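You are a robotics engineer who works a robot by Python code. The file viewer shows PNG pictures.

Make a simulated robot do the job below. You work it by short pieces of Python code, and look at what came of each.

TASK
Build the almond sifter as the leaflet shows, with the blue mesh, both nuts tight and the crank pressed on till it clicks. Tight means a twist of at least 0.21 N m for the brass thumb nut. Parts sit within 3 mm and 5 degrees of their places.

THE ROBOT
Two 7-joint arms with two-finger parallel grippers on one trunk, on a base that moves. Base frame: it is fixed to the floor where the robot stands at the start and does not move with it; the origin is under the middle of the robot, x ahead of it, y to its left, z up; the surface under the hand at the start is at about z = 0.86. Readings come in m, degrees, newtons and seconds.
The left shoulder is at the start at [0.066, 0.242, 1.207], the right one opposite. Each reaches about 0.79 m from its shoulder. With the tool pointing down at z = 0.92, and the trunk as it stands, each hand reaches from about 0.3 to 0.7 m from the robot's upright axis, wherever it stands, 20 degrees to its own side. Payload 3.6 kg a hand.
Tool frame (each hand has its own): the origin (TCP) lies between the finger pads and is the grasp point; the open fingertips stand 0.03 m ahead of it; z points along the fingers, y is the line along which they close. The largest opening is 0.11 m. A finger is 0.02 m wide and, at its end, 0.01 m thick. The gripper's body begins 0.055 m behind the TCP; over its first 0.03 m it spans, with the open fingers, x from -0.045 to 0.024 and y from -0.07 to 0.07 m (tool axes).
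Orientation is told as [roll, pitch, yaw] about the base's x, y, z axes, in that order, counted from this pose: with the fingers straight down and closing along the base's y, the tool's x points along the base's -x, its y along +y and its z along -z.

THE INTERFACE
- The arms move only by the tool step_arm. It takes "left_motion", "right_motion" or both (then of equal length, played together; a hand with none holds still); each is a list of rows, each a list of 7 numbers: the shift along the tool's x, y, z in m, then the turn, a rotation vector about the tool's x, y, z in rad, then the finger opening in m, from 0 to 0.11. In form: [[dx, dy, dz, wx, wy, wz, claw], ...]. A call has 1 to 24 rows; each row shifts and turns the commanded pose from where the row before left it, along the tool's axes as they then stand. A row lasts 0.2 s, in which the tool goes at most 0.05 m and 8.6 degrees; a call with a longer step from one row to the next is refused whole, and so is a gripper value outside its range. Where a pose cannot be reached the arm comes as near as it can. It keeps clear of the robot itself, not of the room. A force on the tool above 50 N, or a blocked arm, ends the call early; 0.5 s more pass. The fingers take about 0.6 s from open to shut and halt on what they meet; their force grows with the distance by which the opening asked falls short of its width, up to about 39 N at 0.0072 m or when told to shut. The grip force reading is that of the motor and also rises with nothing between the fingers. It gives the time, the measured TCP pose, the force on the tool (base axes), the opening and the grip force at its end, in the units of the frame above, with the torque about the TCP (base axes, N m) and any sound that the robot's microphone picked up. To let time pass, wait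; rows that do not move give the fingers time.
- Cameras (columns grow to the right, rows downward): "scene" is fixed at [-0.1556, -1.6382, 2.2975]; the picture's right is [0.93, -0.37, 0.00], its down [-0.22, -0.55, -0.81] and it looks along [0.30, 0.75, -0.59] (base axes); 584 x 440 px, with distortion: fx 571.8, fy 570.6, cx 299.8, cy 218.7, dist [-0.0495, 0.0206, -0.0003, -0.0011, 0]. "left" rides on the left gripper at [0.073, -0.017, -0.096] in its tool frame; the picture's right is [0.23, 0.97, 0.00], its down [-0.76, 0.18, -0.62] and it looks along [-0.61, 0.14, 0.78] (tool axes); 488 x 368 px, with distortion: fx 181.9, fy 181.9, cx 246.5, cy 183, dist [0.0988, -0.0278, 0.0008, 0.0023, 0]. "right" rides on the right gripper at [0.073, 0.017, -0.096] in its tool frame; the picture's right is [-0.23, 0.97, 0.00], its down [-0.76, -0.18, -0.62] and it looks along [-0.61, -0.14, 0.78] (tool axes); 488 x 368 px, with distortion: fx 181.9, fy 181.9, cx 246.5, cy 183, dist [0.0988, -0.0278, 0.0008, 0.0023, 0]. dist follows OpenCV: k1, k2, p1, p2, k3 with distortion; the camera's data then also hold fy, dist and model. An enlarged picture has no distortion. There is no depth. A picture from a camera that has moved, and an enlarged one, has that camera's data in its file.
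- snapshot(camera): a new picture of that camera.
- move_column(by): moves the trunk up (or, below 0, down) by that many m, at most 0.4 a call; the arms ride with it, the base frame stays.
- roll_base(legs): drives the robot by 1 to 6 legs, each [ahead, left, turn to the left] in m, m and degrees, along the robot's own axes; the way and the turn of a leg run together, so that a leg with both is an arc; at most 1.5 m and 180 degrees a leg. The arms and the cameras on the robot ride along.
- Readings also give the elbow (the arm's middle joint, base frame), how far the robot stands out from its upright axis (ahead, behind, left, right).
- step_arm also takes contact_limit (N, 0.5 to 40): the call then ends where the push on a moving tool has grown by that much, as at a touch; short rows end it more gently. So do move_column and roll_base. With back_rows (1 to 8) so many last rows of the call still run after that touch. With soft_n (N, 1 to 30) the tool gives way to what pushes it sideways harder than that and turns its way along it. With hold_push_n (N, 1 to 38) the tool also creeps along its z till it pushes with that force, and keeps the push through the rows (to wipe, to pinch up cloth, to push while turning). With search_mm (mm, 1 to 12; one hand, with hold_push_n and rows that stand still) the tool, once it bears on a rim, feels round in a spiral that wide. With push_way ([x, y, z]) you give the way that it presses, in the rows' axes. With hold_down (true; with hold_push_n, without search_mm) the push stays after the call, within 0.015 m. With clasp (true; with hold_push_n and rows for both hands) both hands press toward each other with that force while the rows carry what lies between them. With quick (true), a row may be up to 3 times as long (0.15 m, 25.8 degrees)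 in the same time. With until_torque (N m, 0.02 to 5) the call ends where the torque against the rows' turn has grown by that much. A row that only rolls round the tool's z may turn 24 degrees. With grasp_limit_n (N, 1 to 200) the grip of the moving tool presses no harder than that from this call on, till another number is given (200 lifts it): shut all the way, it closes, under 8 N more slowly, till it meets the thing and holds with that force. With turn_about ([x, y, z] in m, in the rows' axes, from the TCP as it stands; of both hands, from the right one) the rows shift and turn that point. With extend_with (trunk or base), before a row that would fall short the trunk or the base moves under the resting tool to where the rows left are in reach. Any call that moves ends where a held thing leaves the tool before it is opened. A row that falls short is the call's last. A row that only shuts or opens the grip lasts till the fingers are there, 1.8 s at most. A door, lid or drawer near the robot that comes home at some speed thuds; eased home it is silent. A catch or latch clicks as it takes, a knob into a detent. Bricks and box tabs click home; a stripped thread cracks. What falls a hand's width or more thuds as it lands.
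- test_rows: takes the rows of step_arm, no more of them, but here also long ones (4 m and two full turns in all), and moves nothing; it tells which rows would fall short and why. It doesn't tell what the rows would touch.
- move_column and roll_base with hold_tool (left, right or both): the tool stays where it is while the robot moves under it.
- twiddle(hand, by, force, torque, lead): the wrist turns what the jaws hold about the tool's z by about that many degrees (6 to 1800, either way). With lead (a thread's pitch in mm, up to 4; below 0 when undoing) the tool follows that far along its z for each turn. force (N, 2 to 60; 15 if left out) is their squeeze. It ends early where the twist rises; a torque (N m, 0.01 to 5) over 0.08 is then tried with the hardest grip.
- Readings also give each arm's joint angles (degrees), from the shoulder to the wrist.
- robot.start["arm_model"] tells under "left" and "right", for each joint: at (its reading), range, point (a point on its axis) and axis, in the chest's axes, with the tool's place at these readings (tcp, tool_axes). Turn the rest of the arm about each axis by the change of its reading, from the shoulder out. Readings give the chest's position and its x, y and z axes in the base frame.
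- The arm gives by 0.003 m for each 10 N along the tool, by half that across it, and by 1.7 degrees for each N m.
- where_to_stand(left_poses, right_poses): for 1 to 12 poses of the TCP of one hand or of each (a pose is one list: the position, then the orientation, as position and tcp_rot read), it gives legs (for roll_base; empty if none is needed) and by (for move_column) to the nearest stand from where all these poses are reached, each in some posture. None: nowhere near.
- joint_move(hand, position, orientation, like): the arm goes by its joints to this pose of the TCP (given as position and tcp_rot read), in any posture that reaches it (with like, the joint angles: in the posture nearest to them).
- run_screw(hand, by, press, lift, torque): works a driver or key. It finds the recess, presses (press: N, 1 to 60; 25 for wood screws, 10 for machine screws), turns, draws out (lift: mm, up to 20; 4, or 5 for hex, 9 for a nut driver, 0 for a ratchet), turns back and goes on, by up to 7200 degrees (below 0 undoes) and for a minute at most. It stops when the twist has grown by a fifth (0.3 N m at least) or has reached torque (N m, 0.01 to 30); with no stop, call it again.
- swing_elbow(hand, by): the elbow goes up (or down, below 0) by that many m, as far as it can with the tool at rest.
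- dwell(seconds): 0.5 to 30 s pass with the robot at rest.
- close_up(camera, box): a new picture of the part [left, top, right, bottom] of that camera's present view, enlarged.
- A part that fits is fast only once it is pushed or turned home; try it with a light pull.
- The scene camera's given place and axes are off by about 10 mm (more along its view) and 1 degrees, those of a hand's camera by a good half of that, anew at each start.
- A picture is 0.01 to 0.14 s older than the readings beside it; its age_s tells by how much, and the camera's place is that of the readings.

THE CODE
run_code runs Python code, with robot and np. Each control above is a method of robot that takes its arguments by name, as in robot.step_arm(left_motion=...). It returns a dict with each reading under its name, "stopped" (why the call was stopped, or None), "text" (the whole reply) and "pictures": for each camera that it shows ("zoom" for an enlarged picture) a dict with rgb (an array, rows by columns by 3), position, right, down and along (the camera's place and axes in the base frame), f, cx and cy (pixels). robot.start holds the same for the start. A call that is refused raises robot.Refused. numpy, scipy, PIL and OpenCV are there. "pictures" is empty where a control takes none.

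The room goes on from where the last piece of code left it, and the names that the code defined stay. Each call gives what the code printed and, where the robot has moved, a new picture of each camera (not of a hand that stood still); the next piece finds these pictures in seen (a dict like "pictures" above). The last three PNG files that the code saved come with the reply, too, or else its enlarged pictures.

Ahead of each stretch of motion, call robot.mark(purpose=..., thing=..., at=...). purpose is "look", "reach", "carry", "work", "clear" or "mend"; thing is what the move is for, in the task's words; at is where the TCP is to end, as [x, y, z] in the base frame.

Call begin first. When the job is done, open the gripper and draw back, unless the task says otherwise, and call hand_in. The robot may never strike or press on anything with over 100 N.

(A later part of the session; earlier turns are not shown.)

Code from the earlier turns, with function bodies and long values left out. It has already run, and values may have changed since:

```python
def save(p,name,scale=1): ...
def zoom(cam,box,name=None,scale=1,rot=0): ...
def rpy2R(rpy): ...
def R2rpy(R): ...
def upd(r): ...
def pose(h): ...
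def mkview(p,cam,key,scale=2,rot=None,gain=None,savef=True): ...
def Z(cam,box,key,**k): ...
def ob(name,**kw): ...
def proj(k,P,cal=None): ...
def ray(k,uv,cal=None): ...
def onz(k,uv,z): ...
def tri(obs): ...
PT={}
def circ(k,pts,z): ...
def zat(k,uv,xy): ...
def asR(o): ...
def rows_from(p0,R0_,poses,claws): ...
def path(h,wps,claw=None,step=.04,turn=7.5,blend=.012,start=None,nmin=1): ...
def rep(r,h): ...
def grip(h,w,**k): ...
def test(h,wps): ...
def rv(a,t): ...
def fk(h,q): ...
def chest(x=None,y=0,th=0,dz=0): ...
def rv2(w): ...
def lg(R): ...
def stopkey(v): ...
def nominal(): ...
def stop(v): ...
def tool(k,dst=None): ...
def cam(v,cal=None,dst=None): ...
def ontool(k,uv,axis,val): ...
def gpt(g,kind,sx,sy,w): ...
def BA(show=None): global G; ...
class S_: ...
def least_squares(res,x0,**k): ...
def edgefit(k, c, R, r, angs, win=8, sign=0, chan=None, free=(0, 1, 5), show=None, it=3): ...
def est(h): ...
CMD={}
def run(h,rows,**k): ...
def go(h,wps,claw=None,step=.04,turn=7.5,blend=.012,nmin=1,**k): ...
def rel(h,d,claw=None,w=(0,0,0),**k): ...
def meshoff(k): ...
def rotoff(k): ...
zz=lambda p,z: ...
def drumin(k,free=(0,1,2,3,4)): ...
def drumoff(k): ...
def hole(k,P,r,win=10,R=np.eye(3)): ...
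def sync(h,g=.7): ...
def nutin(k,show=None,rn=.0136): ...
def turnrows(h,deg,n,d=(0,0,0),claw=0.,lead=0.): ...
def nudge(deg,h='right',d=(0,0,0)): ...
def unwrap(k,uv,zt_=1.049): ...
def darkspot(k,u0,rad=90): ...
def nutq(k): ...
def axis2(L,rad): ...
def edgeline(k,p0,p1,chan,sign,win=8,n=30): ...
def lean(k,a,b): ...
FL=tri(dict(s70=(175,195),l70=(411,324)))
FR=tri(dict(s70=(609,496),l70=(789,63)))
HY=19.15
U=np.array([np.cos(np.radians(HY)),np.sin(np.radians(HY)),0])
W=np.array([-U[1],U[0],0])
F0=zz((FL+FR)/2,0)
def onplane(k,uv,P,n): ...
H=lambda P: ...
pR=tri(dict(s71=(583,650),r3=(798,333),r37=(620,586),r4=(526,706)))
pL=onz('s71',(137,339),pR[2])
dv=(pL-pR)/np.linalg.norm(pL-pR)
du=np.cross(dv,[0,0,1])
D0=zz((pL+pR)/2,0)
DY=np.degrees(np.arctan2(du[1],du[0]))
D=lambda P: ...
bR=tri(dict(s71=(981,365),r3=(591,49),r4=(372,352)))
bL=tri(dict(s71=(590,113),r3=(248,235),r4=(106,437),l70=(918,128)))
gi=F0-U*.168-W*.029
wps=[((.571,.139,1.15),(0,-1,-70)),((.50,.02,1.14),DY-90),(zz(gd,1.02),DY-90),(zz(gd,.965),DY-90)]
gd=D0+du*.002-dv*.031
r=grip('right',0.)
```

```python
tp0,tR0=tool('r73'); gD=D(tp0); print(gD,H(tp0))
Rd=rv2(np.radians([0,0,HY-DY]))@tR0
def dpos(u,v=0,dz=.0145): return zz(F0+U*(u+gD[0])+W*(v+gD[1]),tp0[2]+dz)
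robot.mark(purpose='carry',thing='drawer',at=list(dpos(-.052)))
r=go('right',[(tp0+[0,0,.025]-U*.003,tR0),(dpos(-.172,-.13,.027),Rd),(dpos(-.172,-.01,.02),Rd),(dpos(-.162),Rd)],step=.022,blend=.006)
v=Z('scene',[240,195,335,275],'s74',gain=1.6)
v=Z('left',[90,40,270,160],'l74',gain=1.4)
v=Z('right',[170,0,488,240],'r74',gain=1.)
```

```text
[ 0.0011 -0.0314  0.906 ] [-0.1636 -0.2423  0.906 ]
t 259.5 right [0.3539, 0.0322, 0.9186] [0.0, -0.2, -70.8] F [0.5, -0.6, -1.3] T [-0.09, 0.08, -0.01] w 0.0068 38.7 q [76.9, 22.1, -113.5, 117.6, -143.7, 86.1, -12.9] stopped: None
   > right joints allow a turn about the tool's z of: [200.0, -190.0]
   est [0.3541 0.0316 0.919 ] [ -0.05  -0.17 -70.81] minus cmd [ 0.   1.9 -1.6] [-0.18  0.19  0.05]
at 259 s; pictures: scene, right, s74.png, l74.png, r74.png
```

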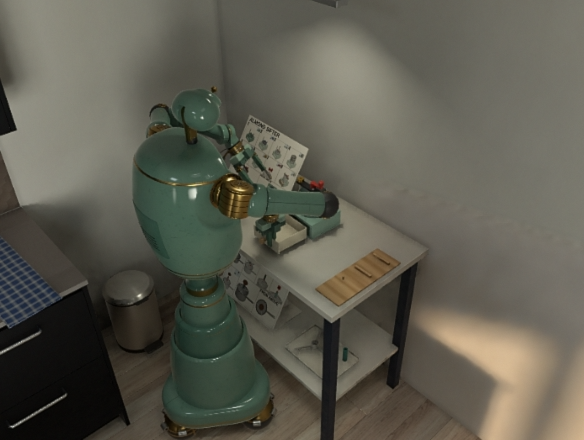

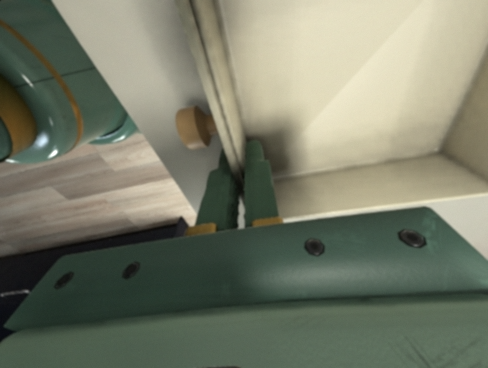

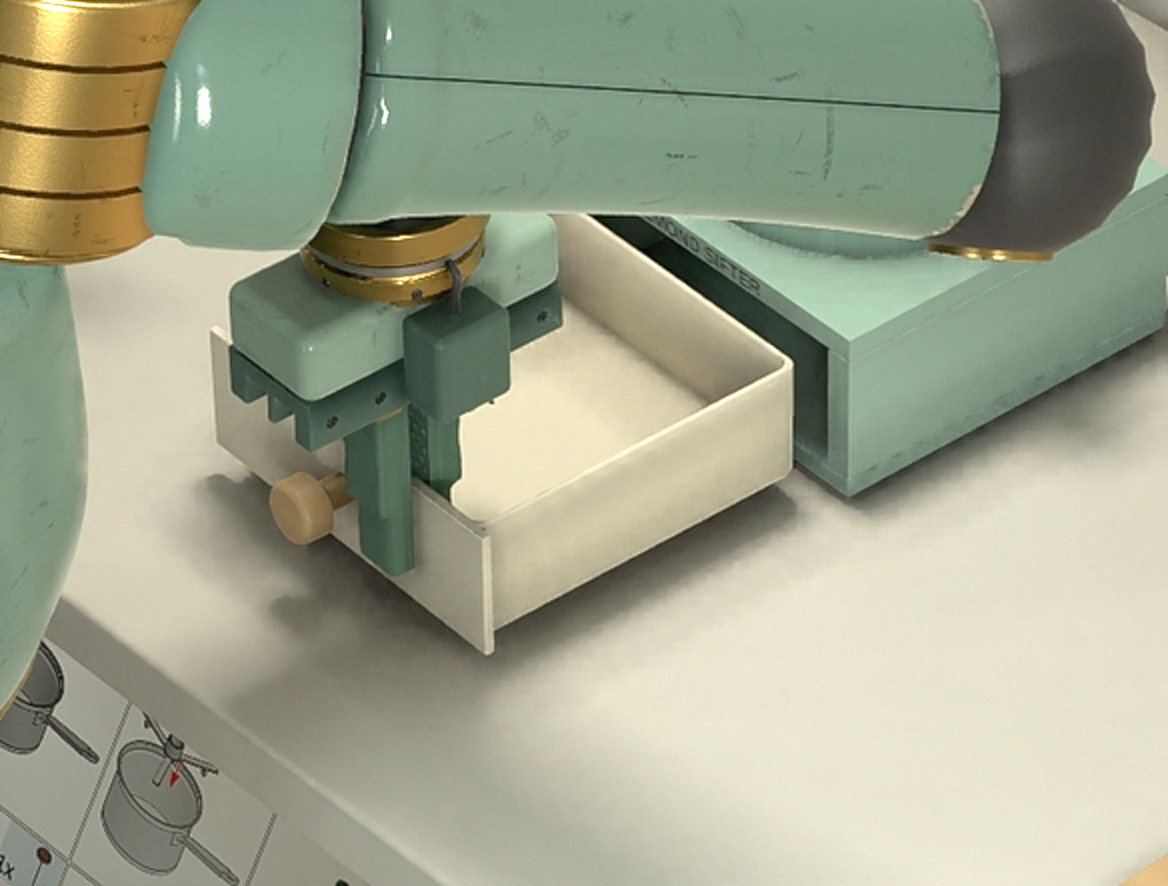

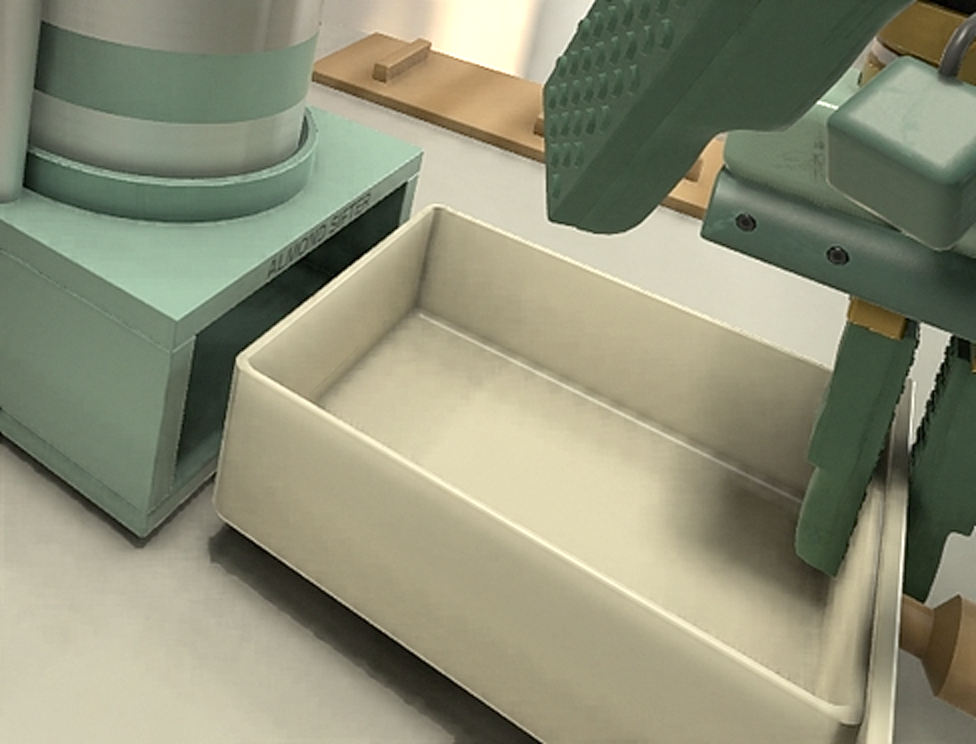

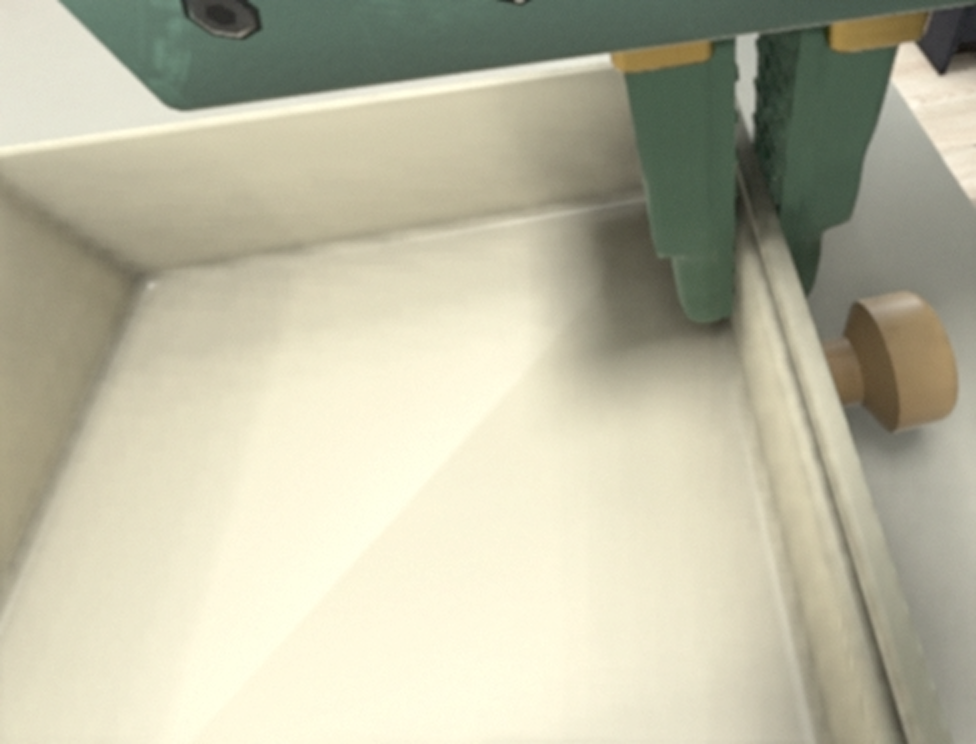

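```python
def corners(tp,tR):
    for n,(u,v) in dict(BR=(.15,-.0712),BL=(.15,.0712),FR=(0,-.0712),FL=(0,.0712)).items():
        P=zz(D0+du*u+dv*v,.9087); print(n,H(tp+tR@tR0.T@(P-tp0)))
corners(*tool('r74'))
print('BR seen',H(tri(dict(s74=(788,362),l74=(435,207)))),'FR housing',H(tri(dict(s74=(850,342),l74=(423,153)))))
print('panel',H(tri(dict(s74=(487,535),l74=(912,380)))))
for z in(.920,.921,.922): print(z,H(onz('l74',(239,359),z)),H(onz('l74',(855,719),z)))
print(H(onz('l74',(176,321),.9351)))
for v_ in(.072,.073,.074): print(H(onplane('l74',(222,520),F0+W*v_,W)),H(onplane('l74',(545,742),F0+W*v_,W)))
print(H(onplane('s74',(780,479),F0-W*.0695,W)),H(onplane('s74',(496,627),F0-W*.0695,W)))
```

```text
BR [-0.0113 -0.0692  0.921 ]
BL [-0.0114  0.0732  0.9215]
FR [-0.1613 -0.0694  0.9215]
FL [-0.1614  0.073   0.922 ]
BR seen [-0.0139 -0.0673  0.9227] FR housing [ 0.0007 -0.0843  0.9343]
panel [-0.1617 -0.0786  0.9267]
0.92 [-0.0108  0.0654  0.92  ] [-0.1583  0.065   0.92  ]
0.921 [-0.0114  0.0667  0.921 ] [-0.1581  0.0662  0.921 ]
0.922 [-0.0121  0.0679  0.922 ] [-0.158   0.0675  0.922 ]
[0.0003 0.0843 0.9351]
[-0.0175  0.072   0.8742] [-0.1086  0.072   0.8756]
[-0.018   0.073   0.8752] [-0.1087  0.073   0.8766]
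[-0.0185  0.074   0.8762] [-0.1087  0.074   0.8776]
[-0.0196 -0.0695  0.8732] [-0.1517 -0.0695  0.8744]
at 259 s; pictures: none, as the robot has not moved
```

```python
robot.mark(purpose='work',thing='drawer',at=list(dpos(-.052)))
p,R=CMD['right']; p=p-W*.0015
r=go('right',[(p+U*.004,R),(p+U*.108,R)],step=.005,blend=0,contact_limit=4)
v=Z('scene',[255,190,345,265],'s75',gain=1.6)
v=Z('left',[150,60,280,170],'l75',gain=1.4)
v=Z('right',[170,0,488,240],'r75',gain=1.); corners(*tool('r75'))
```

```text
t 260.9 right [0.3661, 0.0337, 0.92] [0.0, -0.1, -70.8] F [-0.8, -0.9, -1.6] T [-0.13, 0.11, 0.0] w 0.0068 39.2 q [77.4, 22.6, -113.0, 115.9, -142.2, 85.3, -14.9] stopped: stopped in row 5 (right hand): the force on the tool changed by as much as was asked; the commanded pose now lies on the row's line, as far along as the tool got
   > right joints allow a turn about the tool's z of: [210.0, -190.0]
   > stopped in row 5 (right hand): the force on the tool changed by as much as was asked; the commanded pose now lies on the row's line, as far along as the tool got
   est [0.366  0.0333 0.9199] [  0.    -0.18 -70.84] minus cmd [-90.5 -30.9  -0.3] [-0.08  0.13  0.01]
BR [ 0.0006 -0.0717  0.9221]
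BL [0.0005 0.0707 0.9225]
FR [-0.1494 -0.0717  0.9224]
FL [-0.1495  0.0707  0.9229]
at 261 s; pictures: scene, right, s75.png, l75.png, r75.png
```

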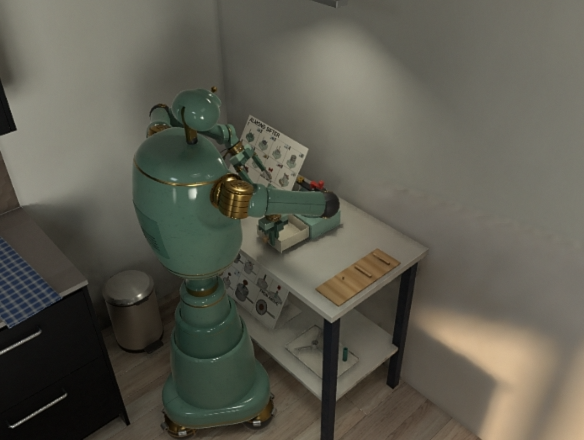

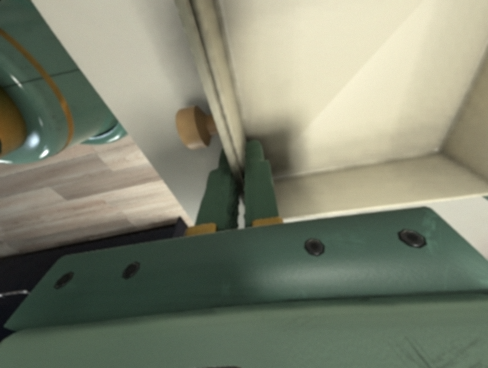

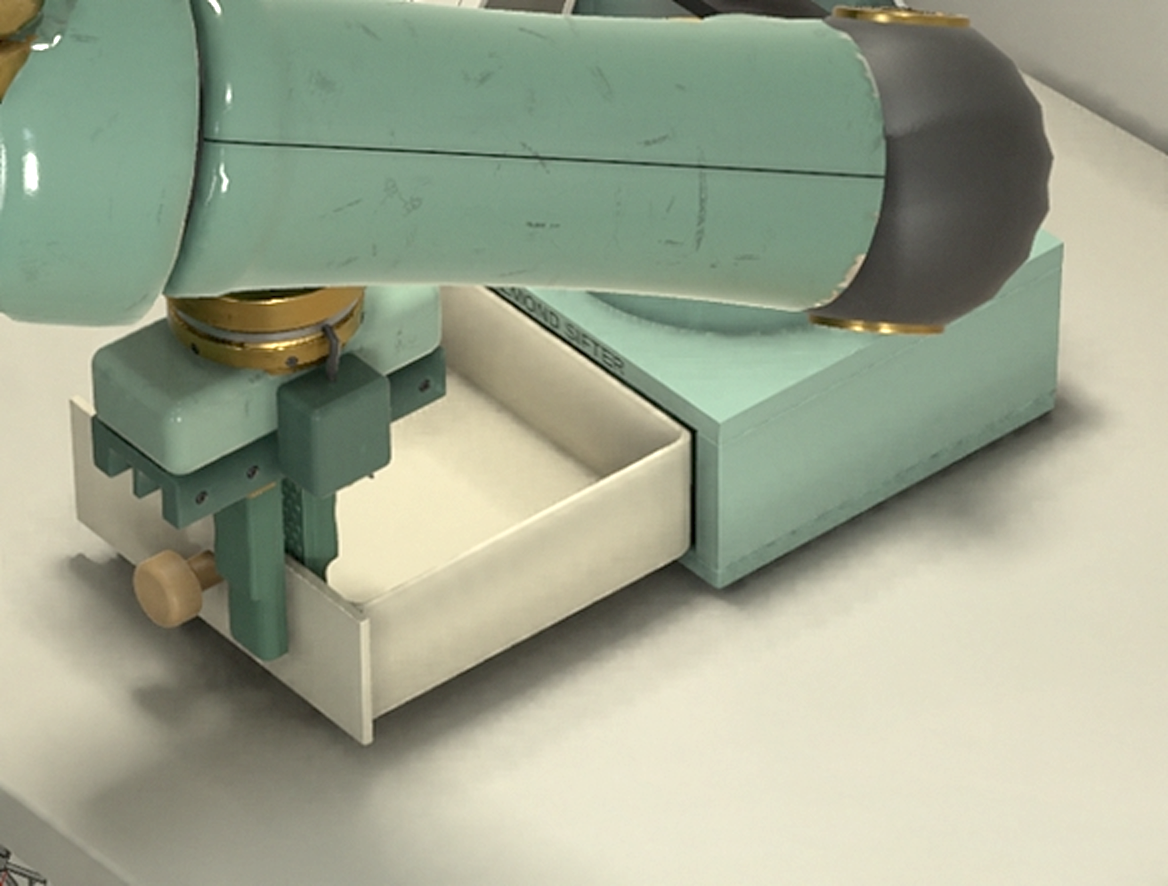

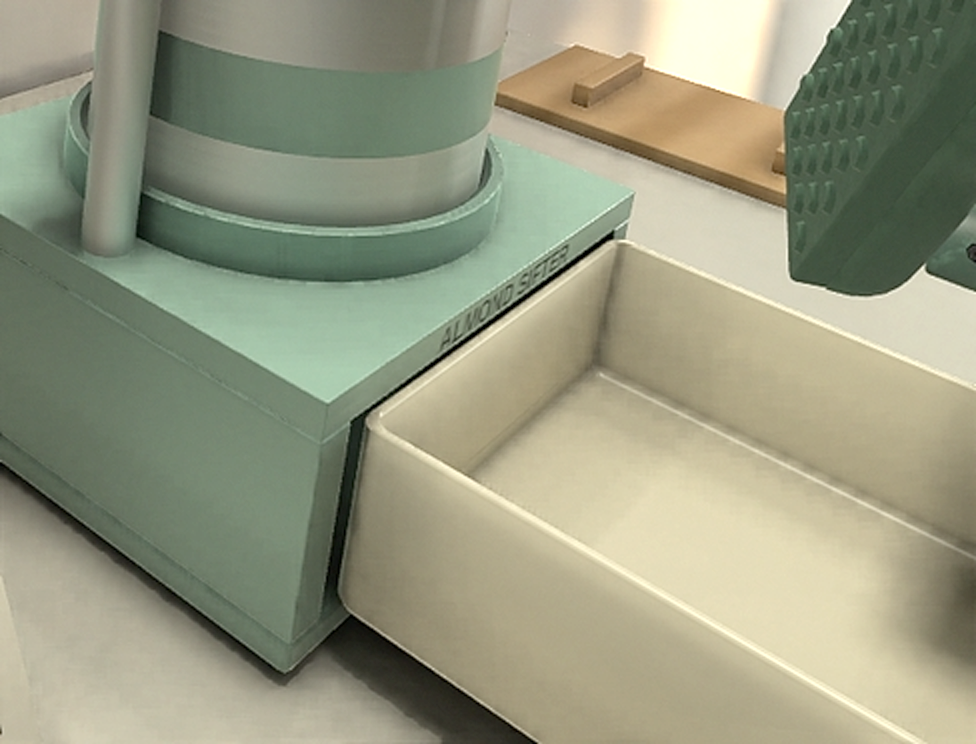

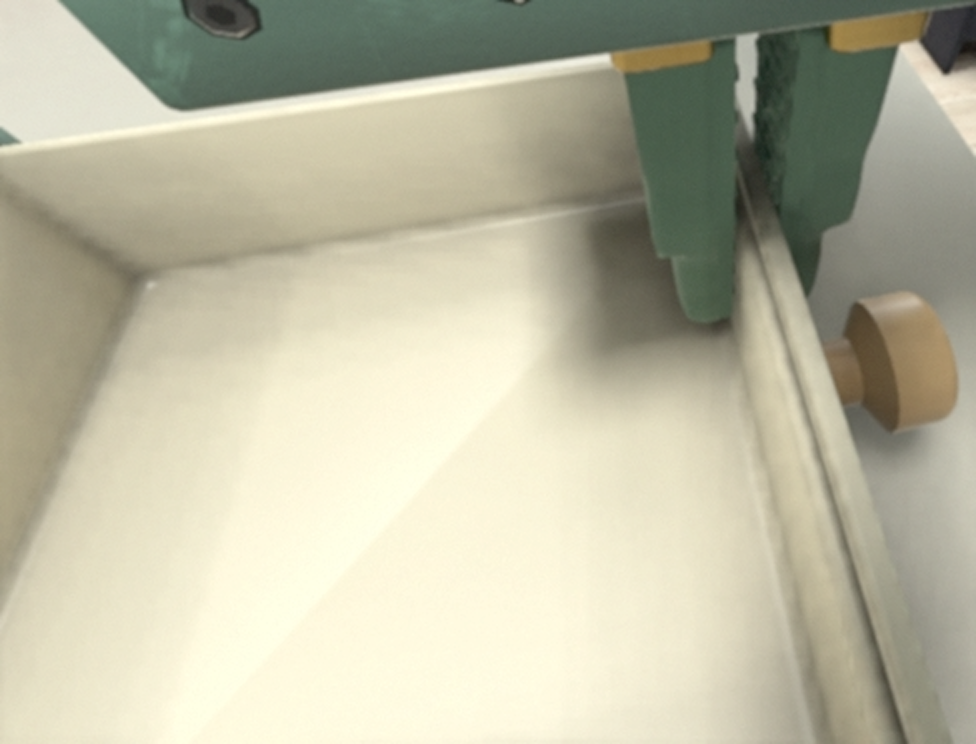

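```python
v=Z('left',[205,68,265,122],'l76',gain=1.6)
v=Z('scene',[296,218,322,242],'s76',gain=1.7)
v=Z('left',[185,112,225,144],'l77',gain=1.6)
```

```text
at 261 s; pictures: l76.png, s76.png, l77.png
```

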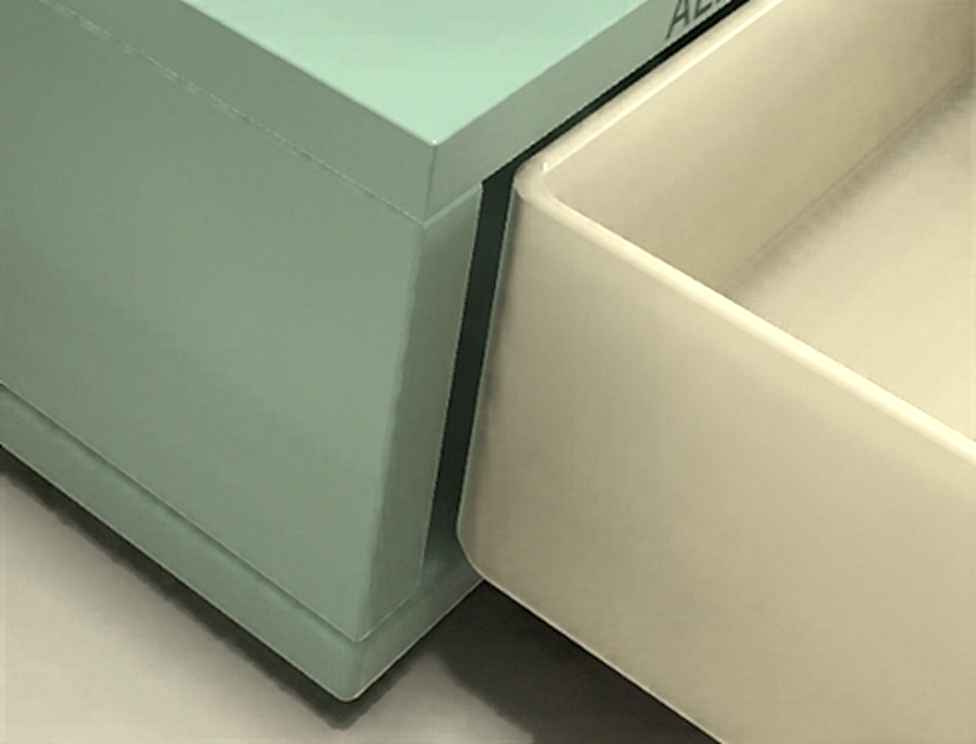

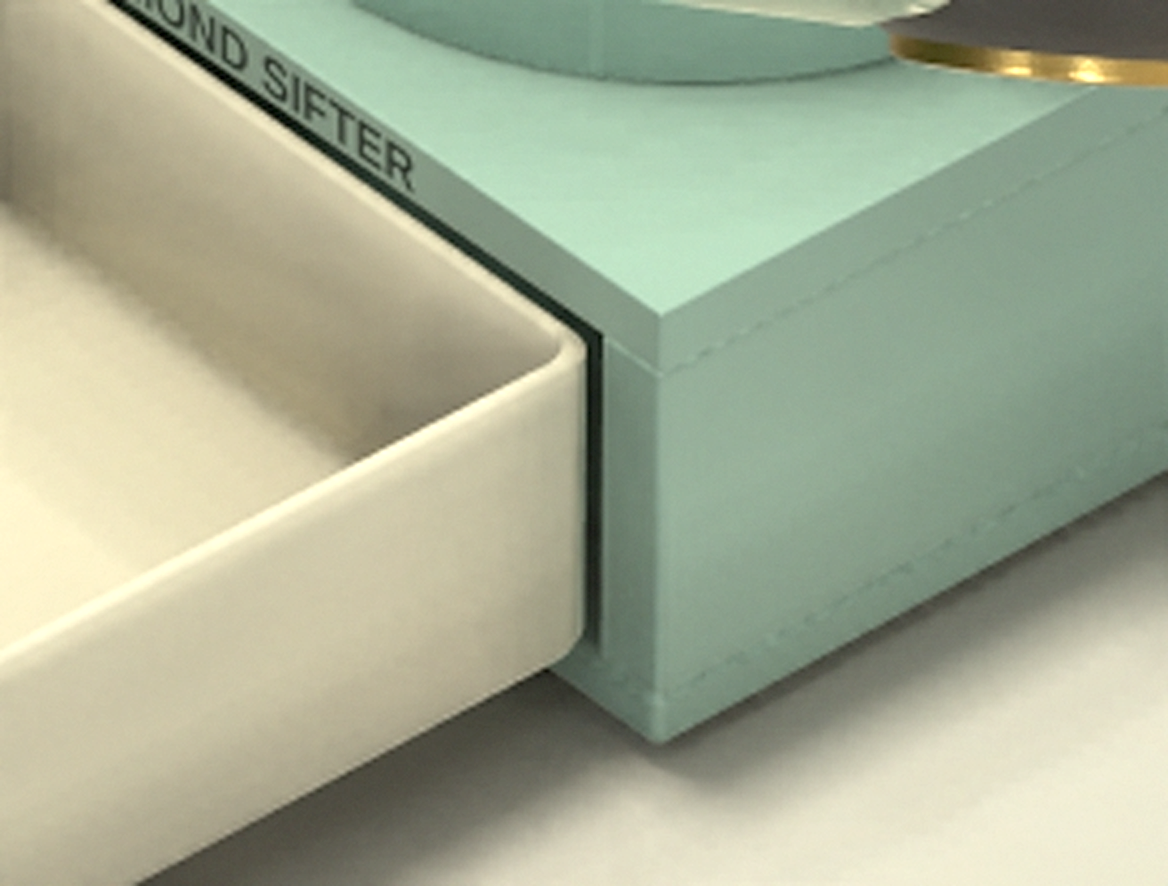

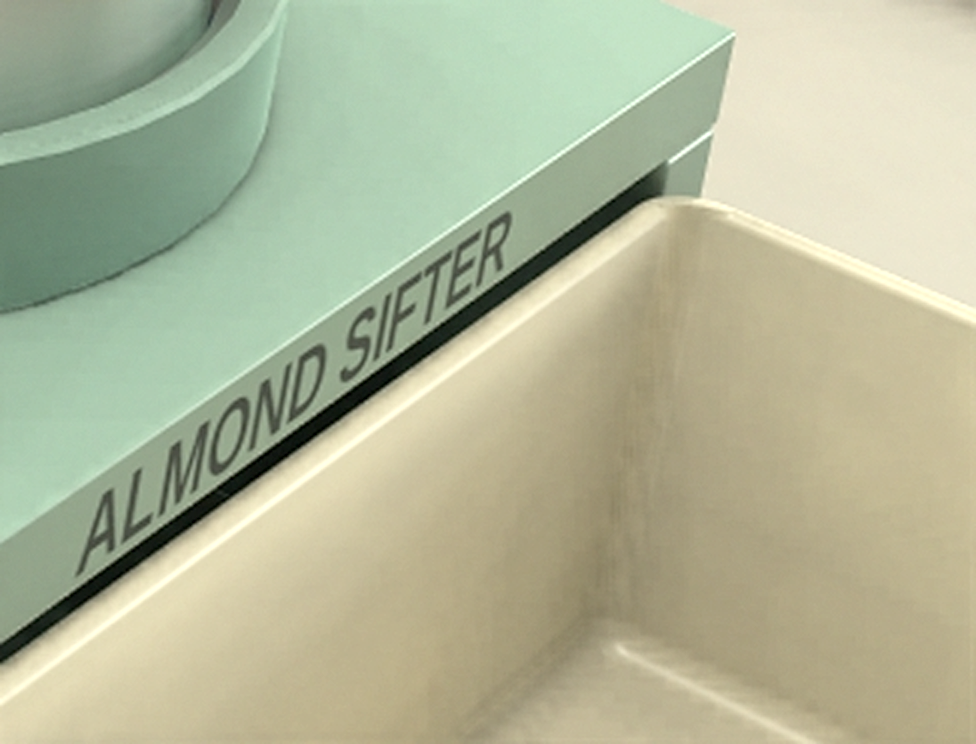

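```python
print(est('right')); print(CMD['right'])
Z('left',[150,60,280,170],'l78')
Z('scene',[275,195,345,250],'s78')
```

```text
(array([0.366 , 0.0333, 0.9199]), array([[-0.3282,  0.9446,  0.001 ],
       [ 0.9446,  0.3282, -0.0029],
       [-0.0031,  0.    , -1.    ]]))
(array([0.366 , 0.0333, 0.9199]), array([[-0.3282,  0.9446,  0.001 ],
       [ 0.9446,  0.3282, -0.0029],
       [-0.0031,  0.    , -1.    ]]))
at 261 s; pictures: l78.png, s78.png
```

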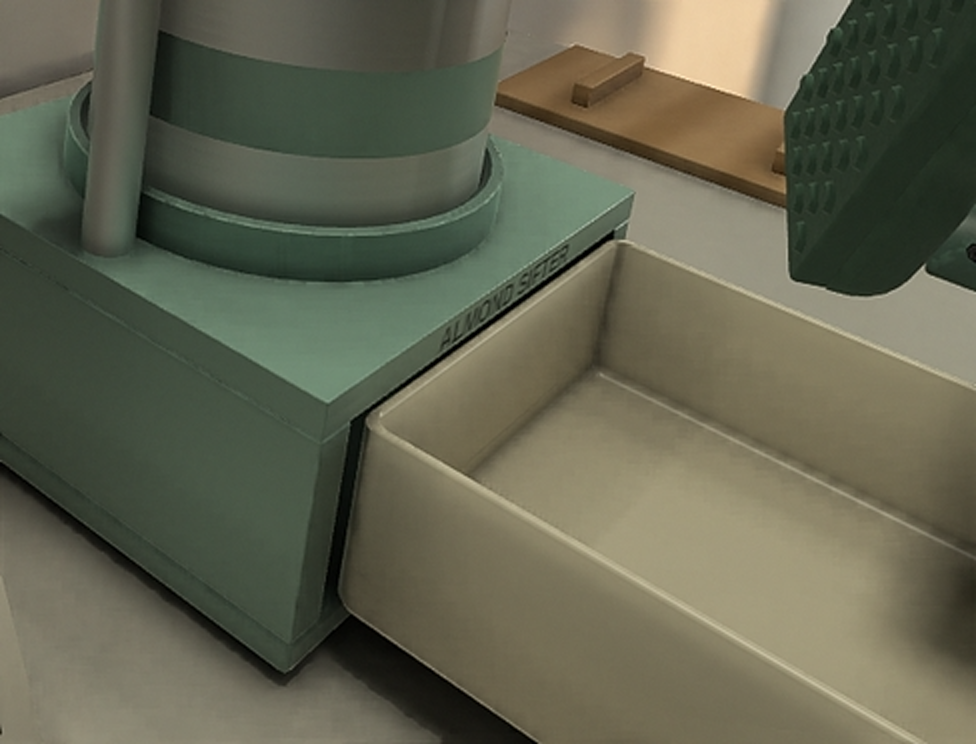

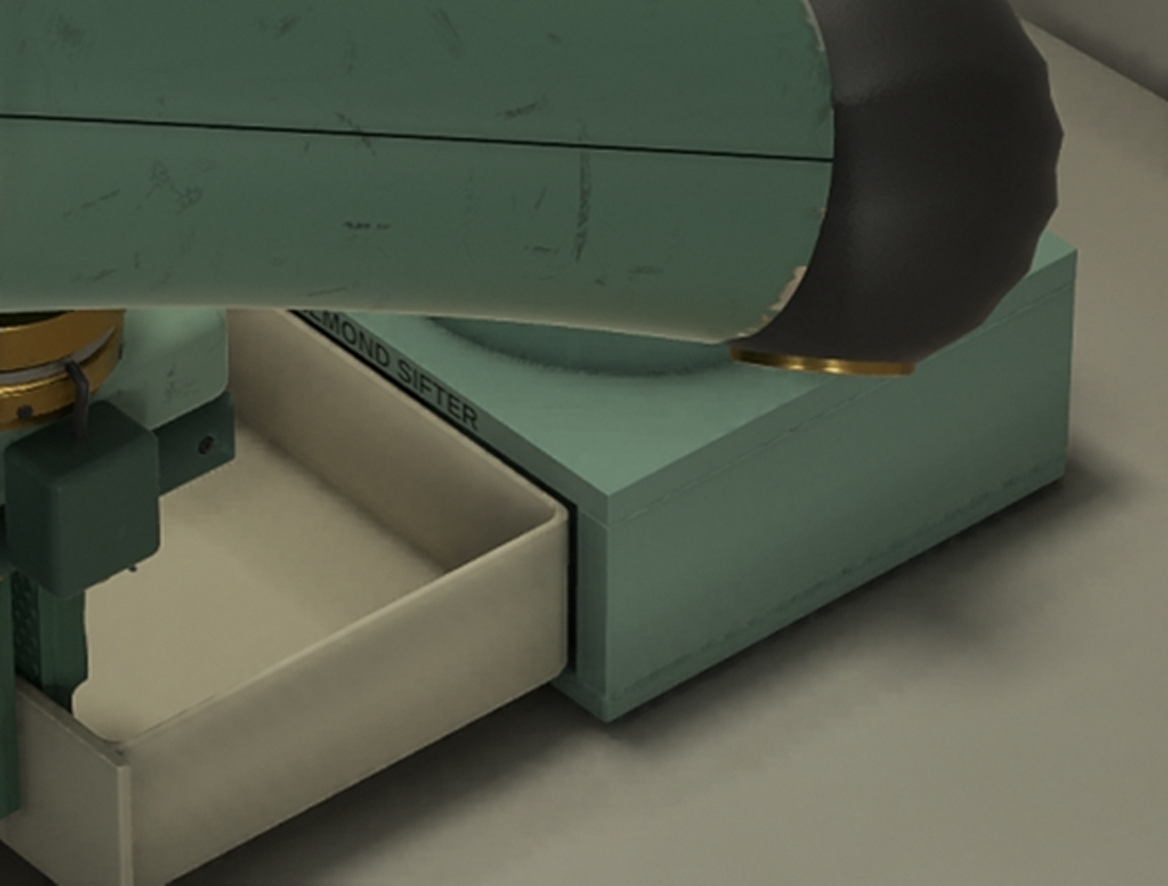

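```python
Z('left',[222,64,252,94],'l79',gain=1.8)
Z('scene',[302,230,316,242],'s79',gain=1.5)
Z('left',[222,104,246,124],'l80',gain=1.5)
```

```text
at 261 s; pictures: l79.png, s79.png, l80.png
```

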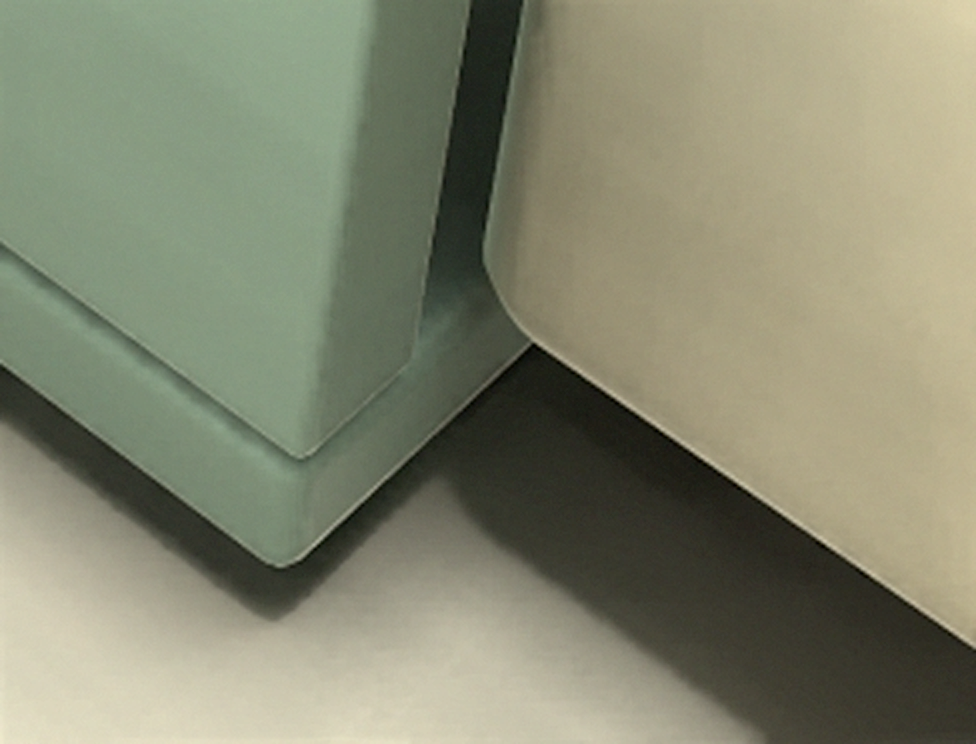

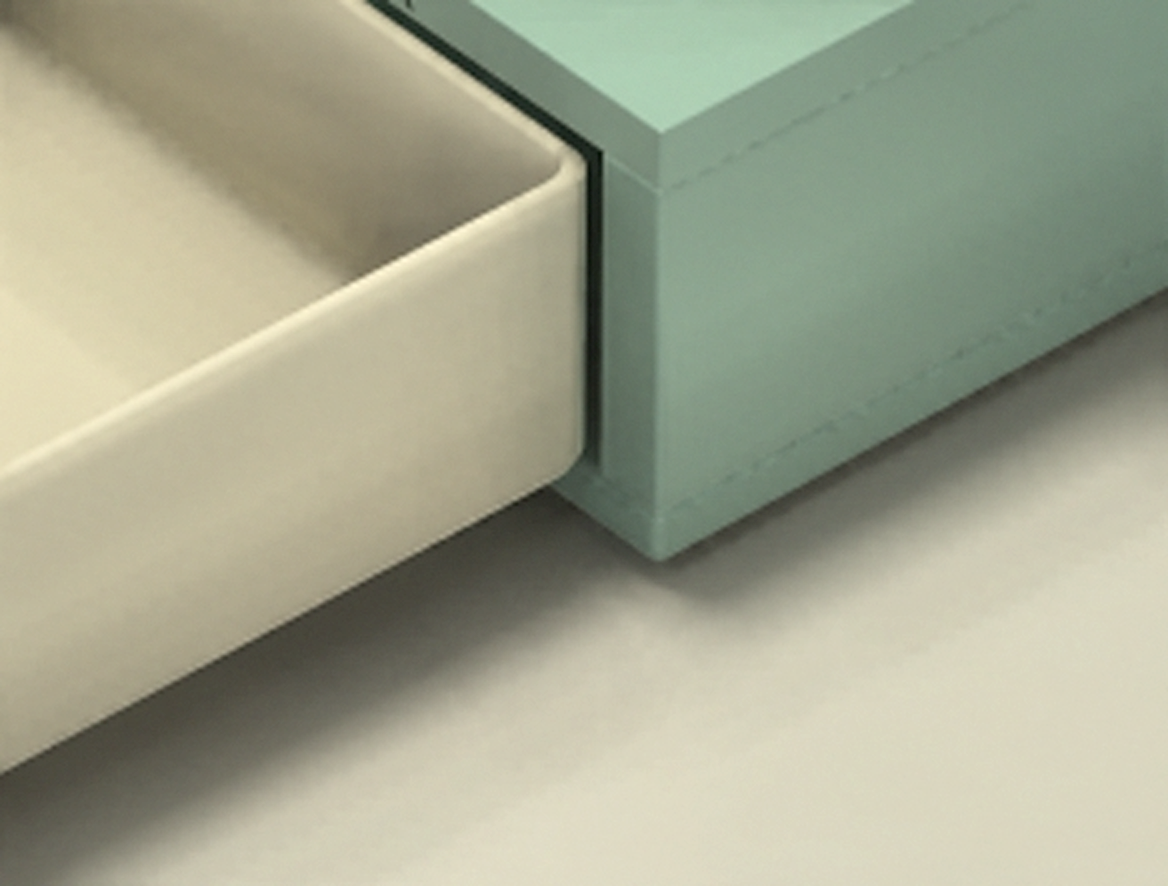

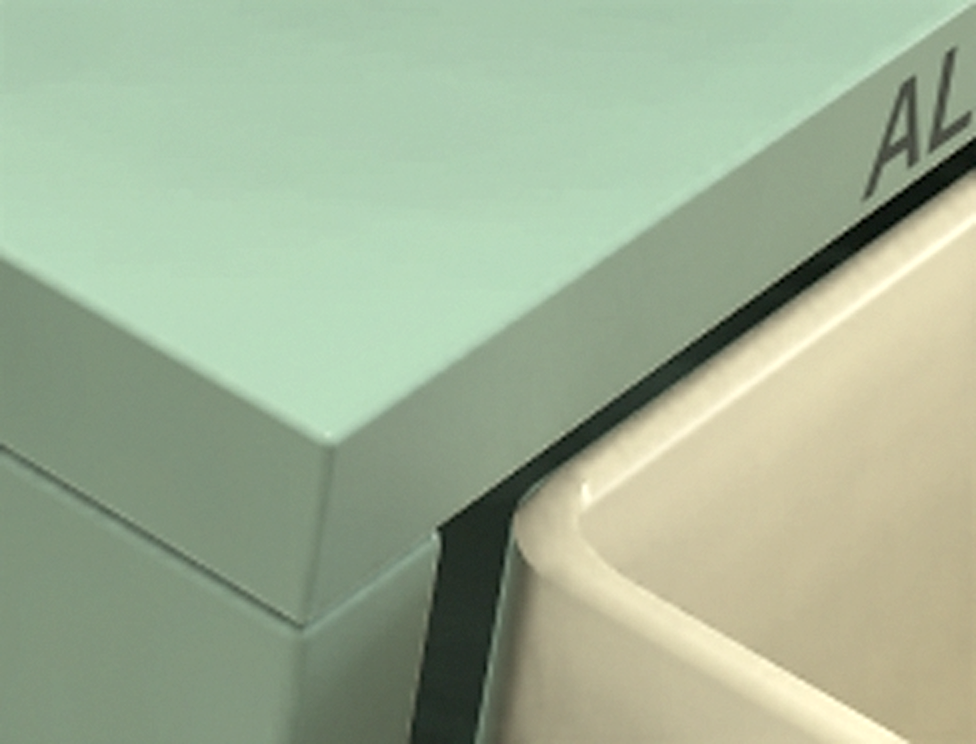

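```python
Z('left',[188,130,206,146],'l81',gain=1.5)
Z('right',[0,0,488,368],'r81',gain=1.2)
print(r['text'] if isinstance(r,dict) else r)
```

```text
t: 260.9
left_position: [0.37, 0.2896, 1.0751]
left_tcp_rot: [0.5, -38.0, -42.4]
left_ft_force: [-0.6, 0.4, 0.4]
left_ft_torque: [-0.02, 0.01, -0.02]
left_grip_width: 0.1098
left_finger_force: 0.0
left_joint angles: [74.2, 68.3, -86.7, 132.1, 85.2, -53.8, 20.1]
left_elbow: [0.0662, 0.5585, 1.2644]
right_position: [0.3661, 0.0337, 0.92]
right_tcp_rot: [0.0, -0.1, -70.8]
right_ft_force: [-0.8, -0.9, -1.6]
right_ft_torque: [-0.13, 0.11, 0.0]
right_grip_width: 0.0068
right_finger_force: 39.2
right_joint angles: [77.4, 22.6, -113.0, 115.9, -142.2, 85.3, -14.9]
right_elbow: [0.4725, -0.2155, 1.2145]
right joints allow a turn about the tool's z of: [210.0, -190.0]
trunk travel left (down, up): [-0.422, 0.341]
robot x, y, heading: [0.0602, 0.0061, 18.2]
stands out: [0.454, 0.324, 0.584, 0.403]
chest position: [0.0818, 0.0112, 1.3085]
chest axes: [[0.9488, 0.3101, -0.0607], [-0.3107, 0.9505, -0.0001], [0.0576, 0.019, 0.9982]]
stopped in row 5 (right hand): the force on the tool changed by as much as was asked; the commanded pose now lies on the row's line, as far along as the tool got
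at 261 s; pictures: l81.png, r81.png
```

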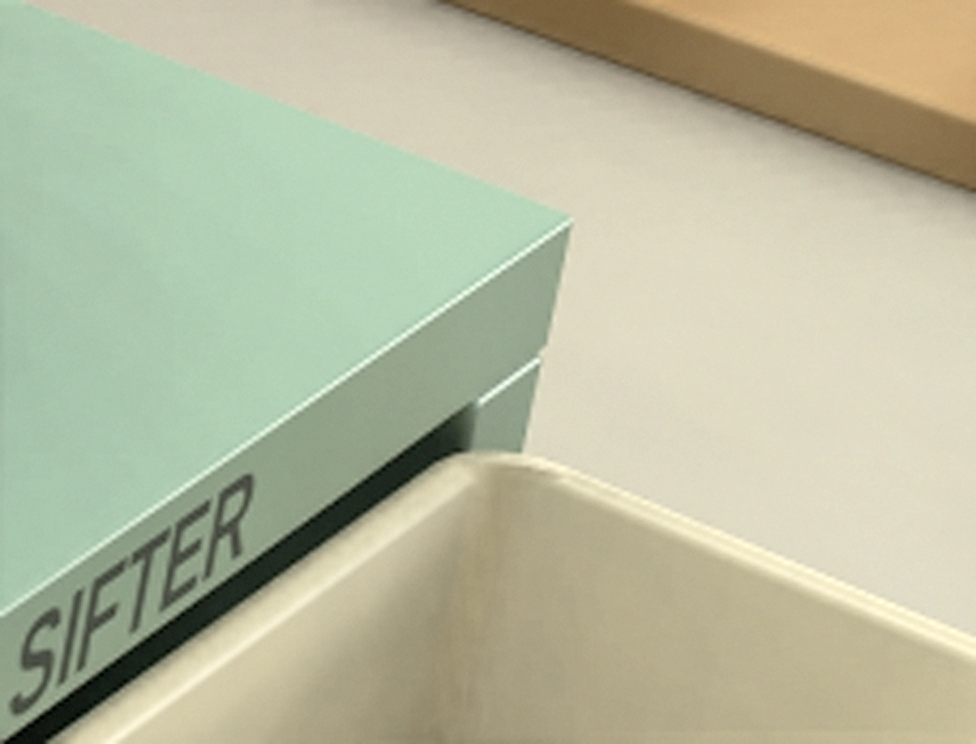

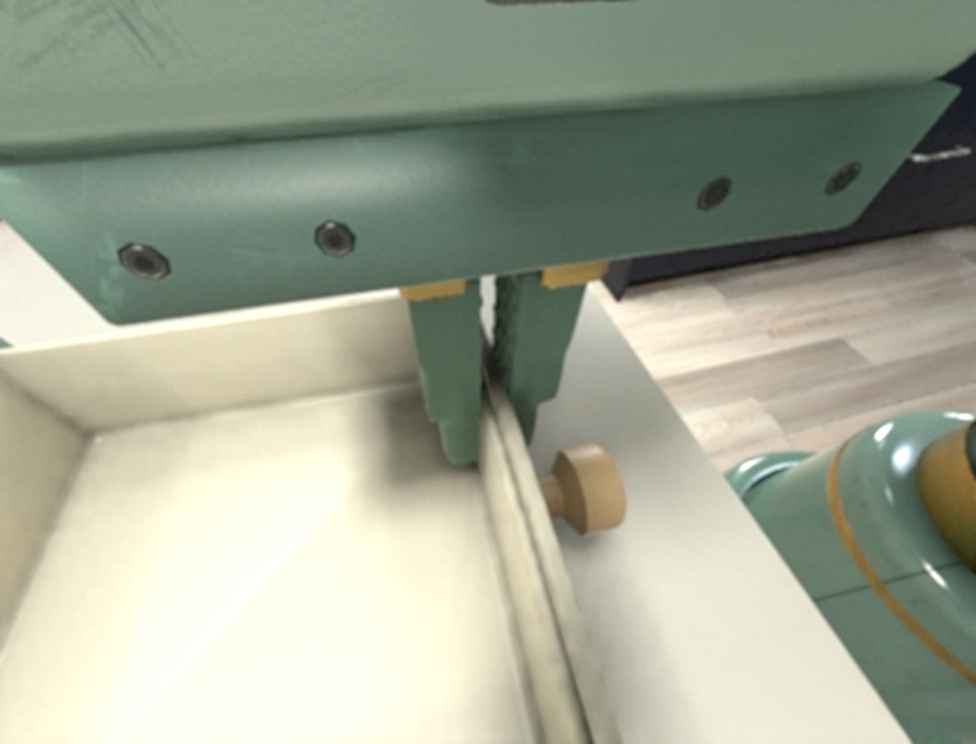

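```python
p,R=CMD['right']
robot.mark(purpose='carry',thing='drawer',at=[float(x) for x in dpos(-.052)])
r=rel('right',W*.0007+np.array([0,0,-.0006]),w=tuple(-0.65*U))
corners(*est('right'))
Z('left',[222,104,246,124],'l82',gain=1.5)
Z('left',[188,130,206,146],'l83',gain=1.5)
Z('scene',[302,230,316,242],'s82',gain=1.5)
```

```text
t 261.5 right [0.366, 0.0348, 0.9204] [0.1, -0.9, -70.9] F [-0.4, -0.7, -2.9] T [-0.11, 0.15, -0.02] w 0.0068 38.7 q [77.6, 22.0, -113.2, 115.6, -142.2, 86.0, -14.7] stopped: None
   > right joints allow a turn about the tool's z of: [210.0, -190.0]
   est [0.3661 0.0341 0.9205] [  0.05  -0.92 -70.92] minus cmd [0.3 0.1 1.2] [ 0.05 -0.09 -0.08]
BR [ 0.0008 -0.0711  0.9233]
BL [0.0009 0.0713 0.9219]
FR [-0.1492 -0.071   0.9235]
FL [-0.1491  0.0714  0.9221]
at 262 s; pictures: scene, l82.png, l83.png, s82.png
```

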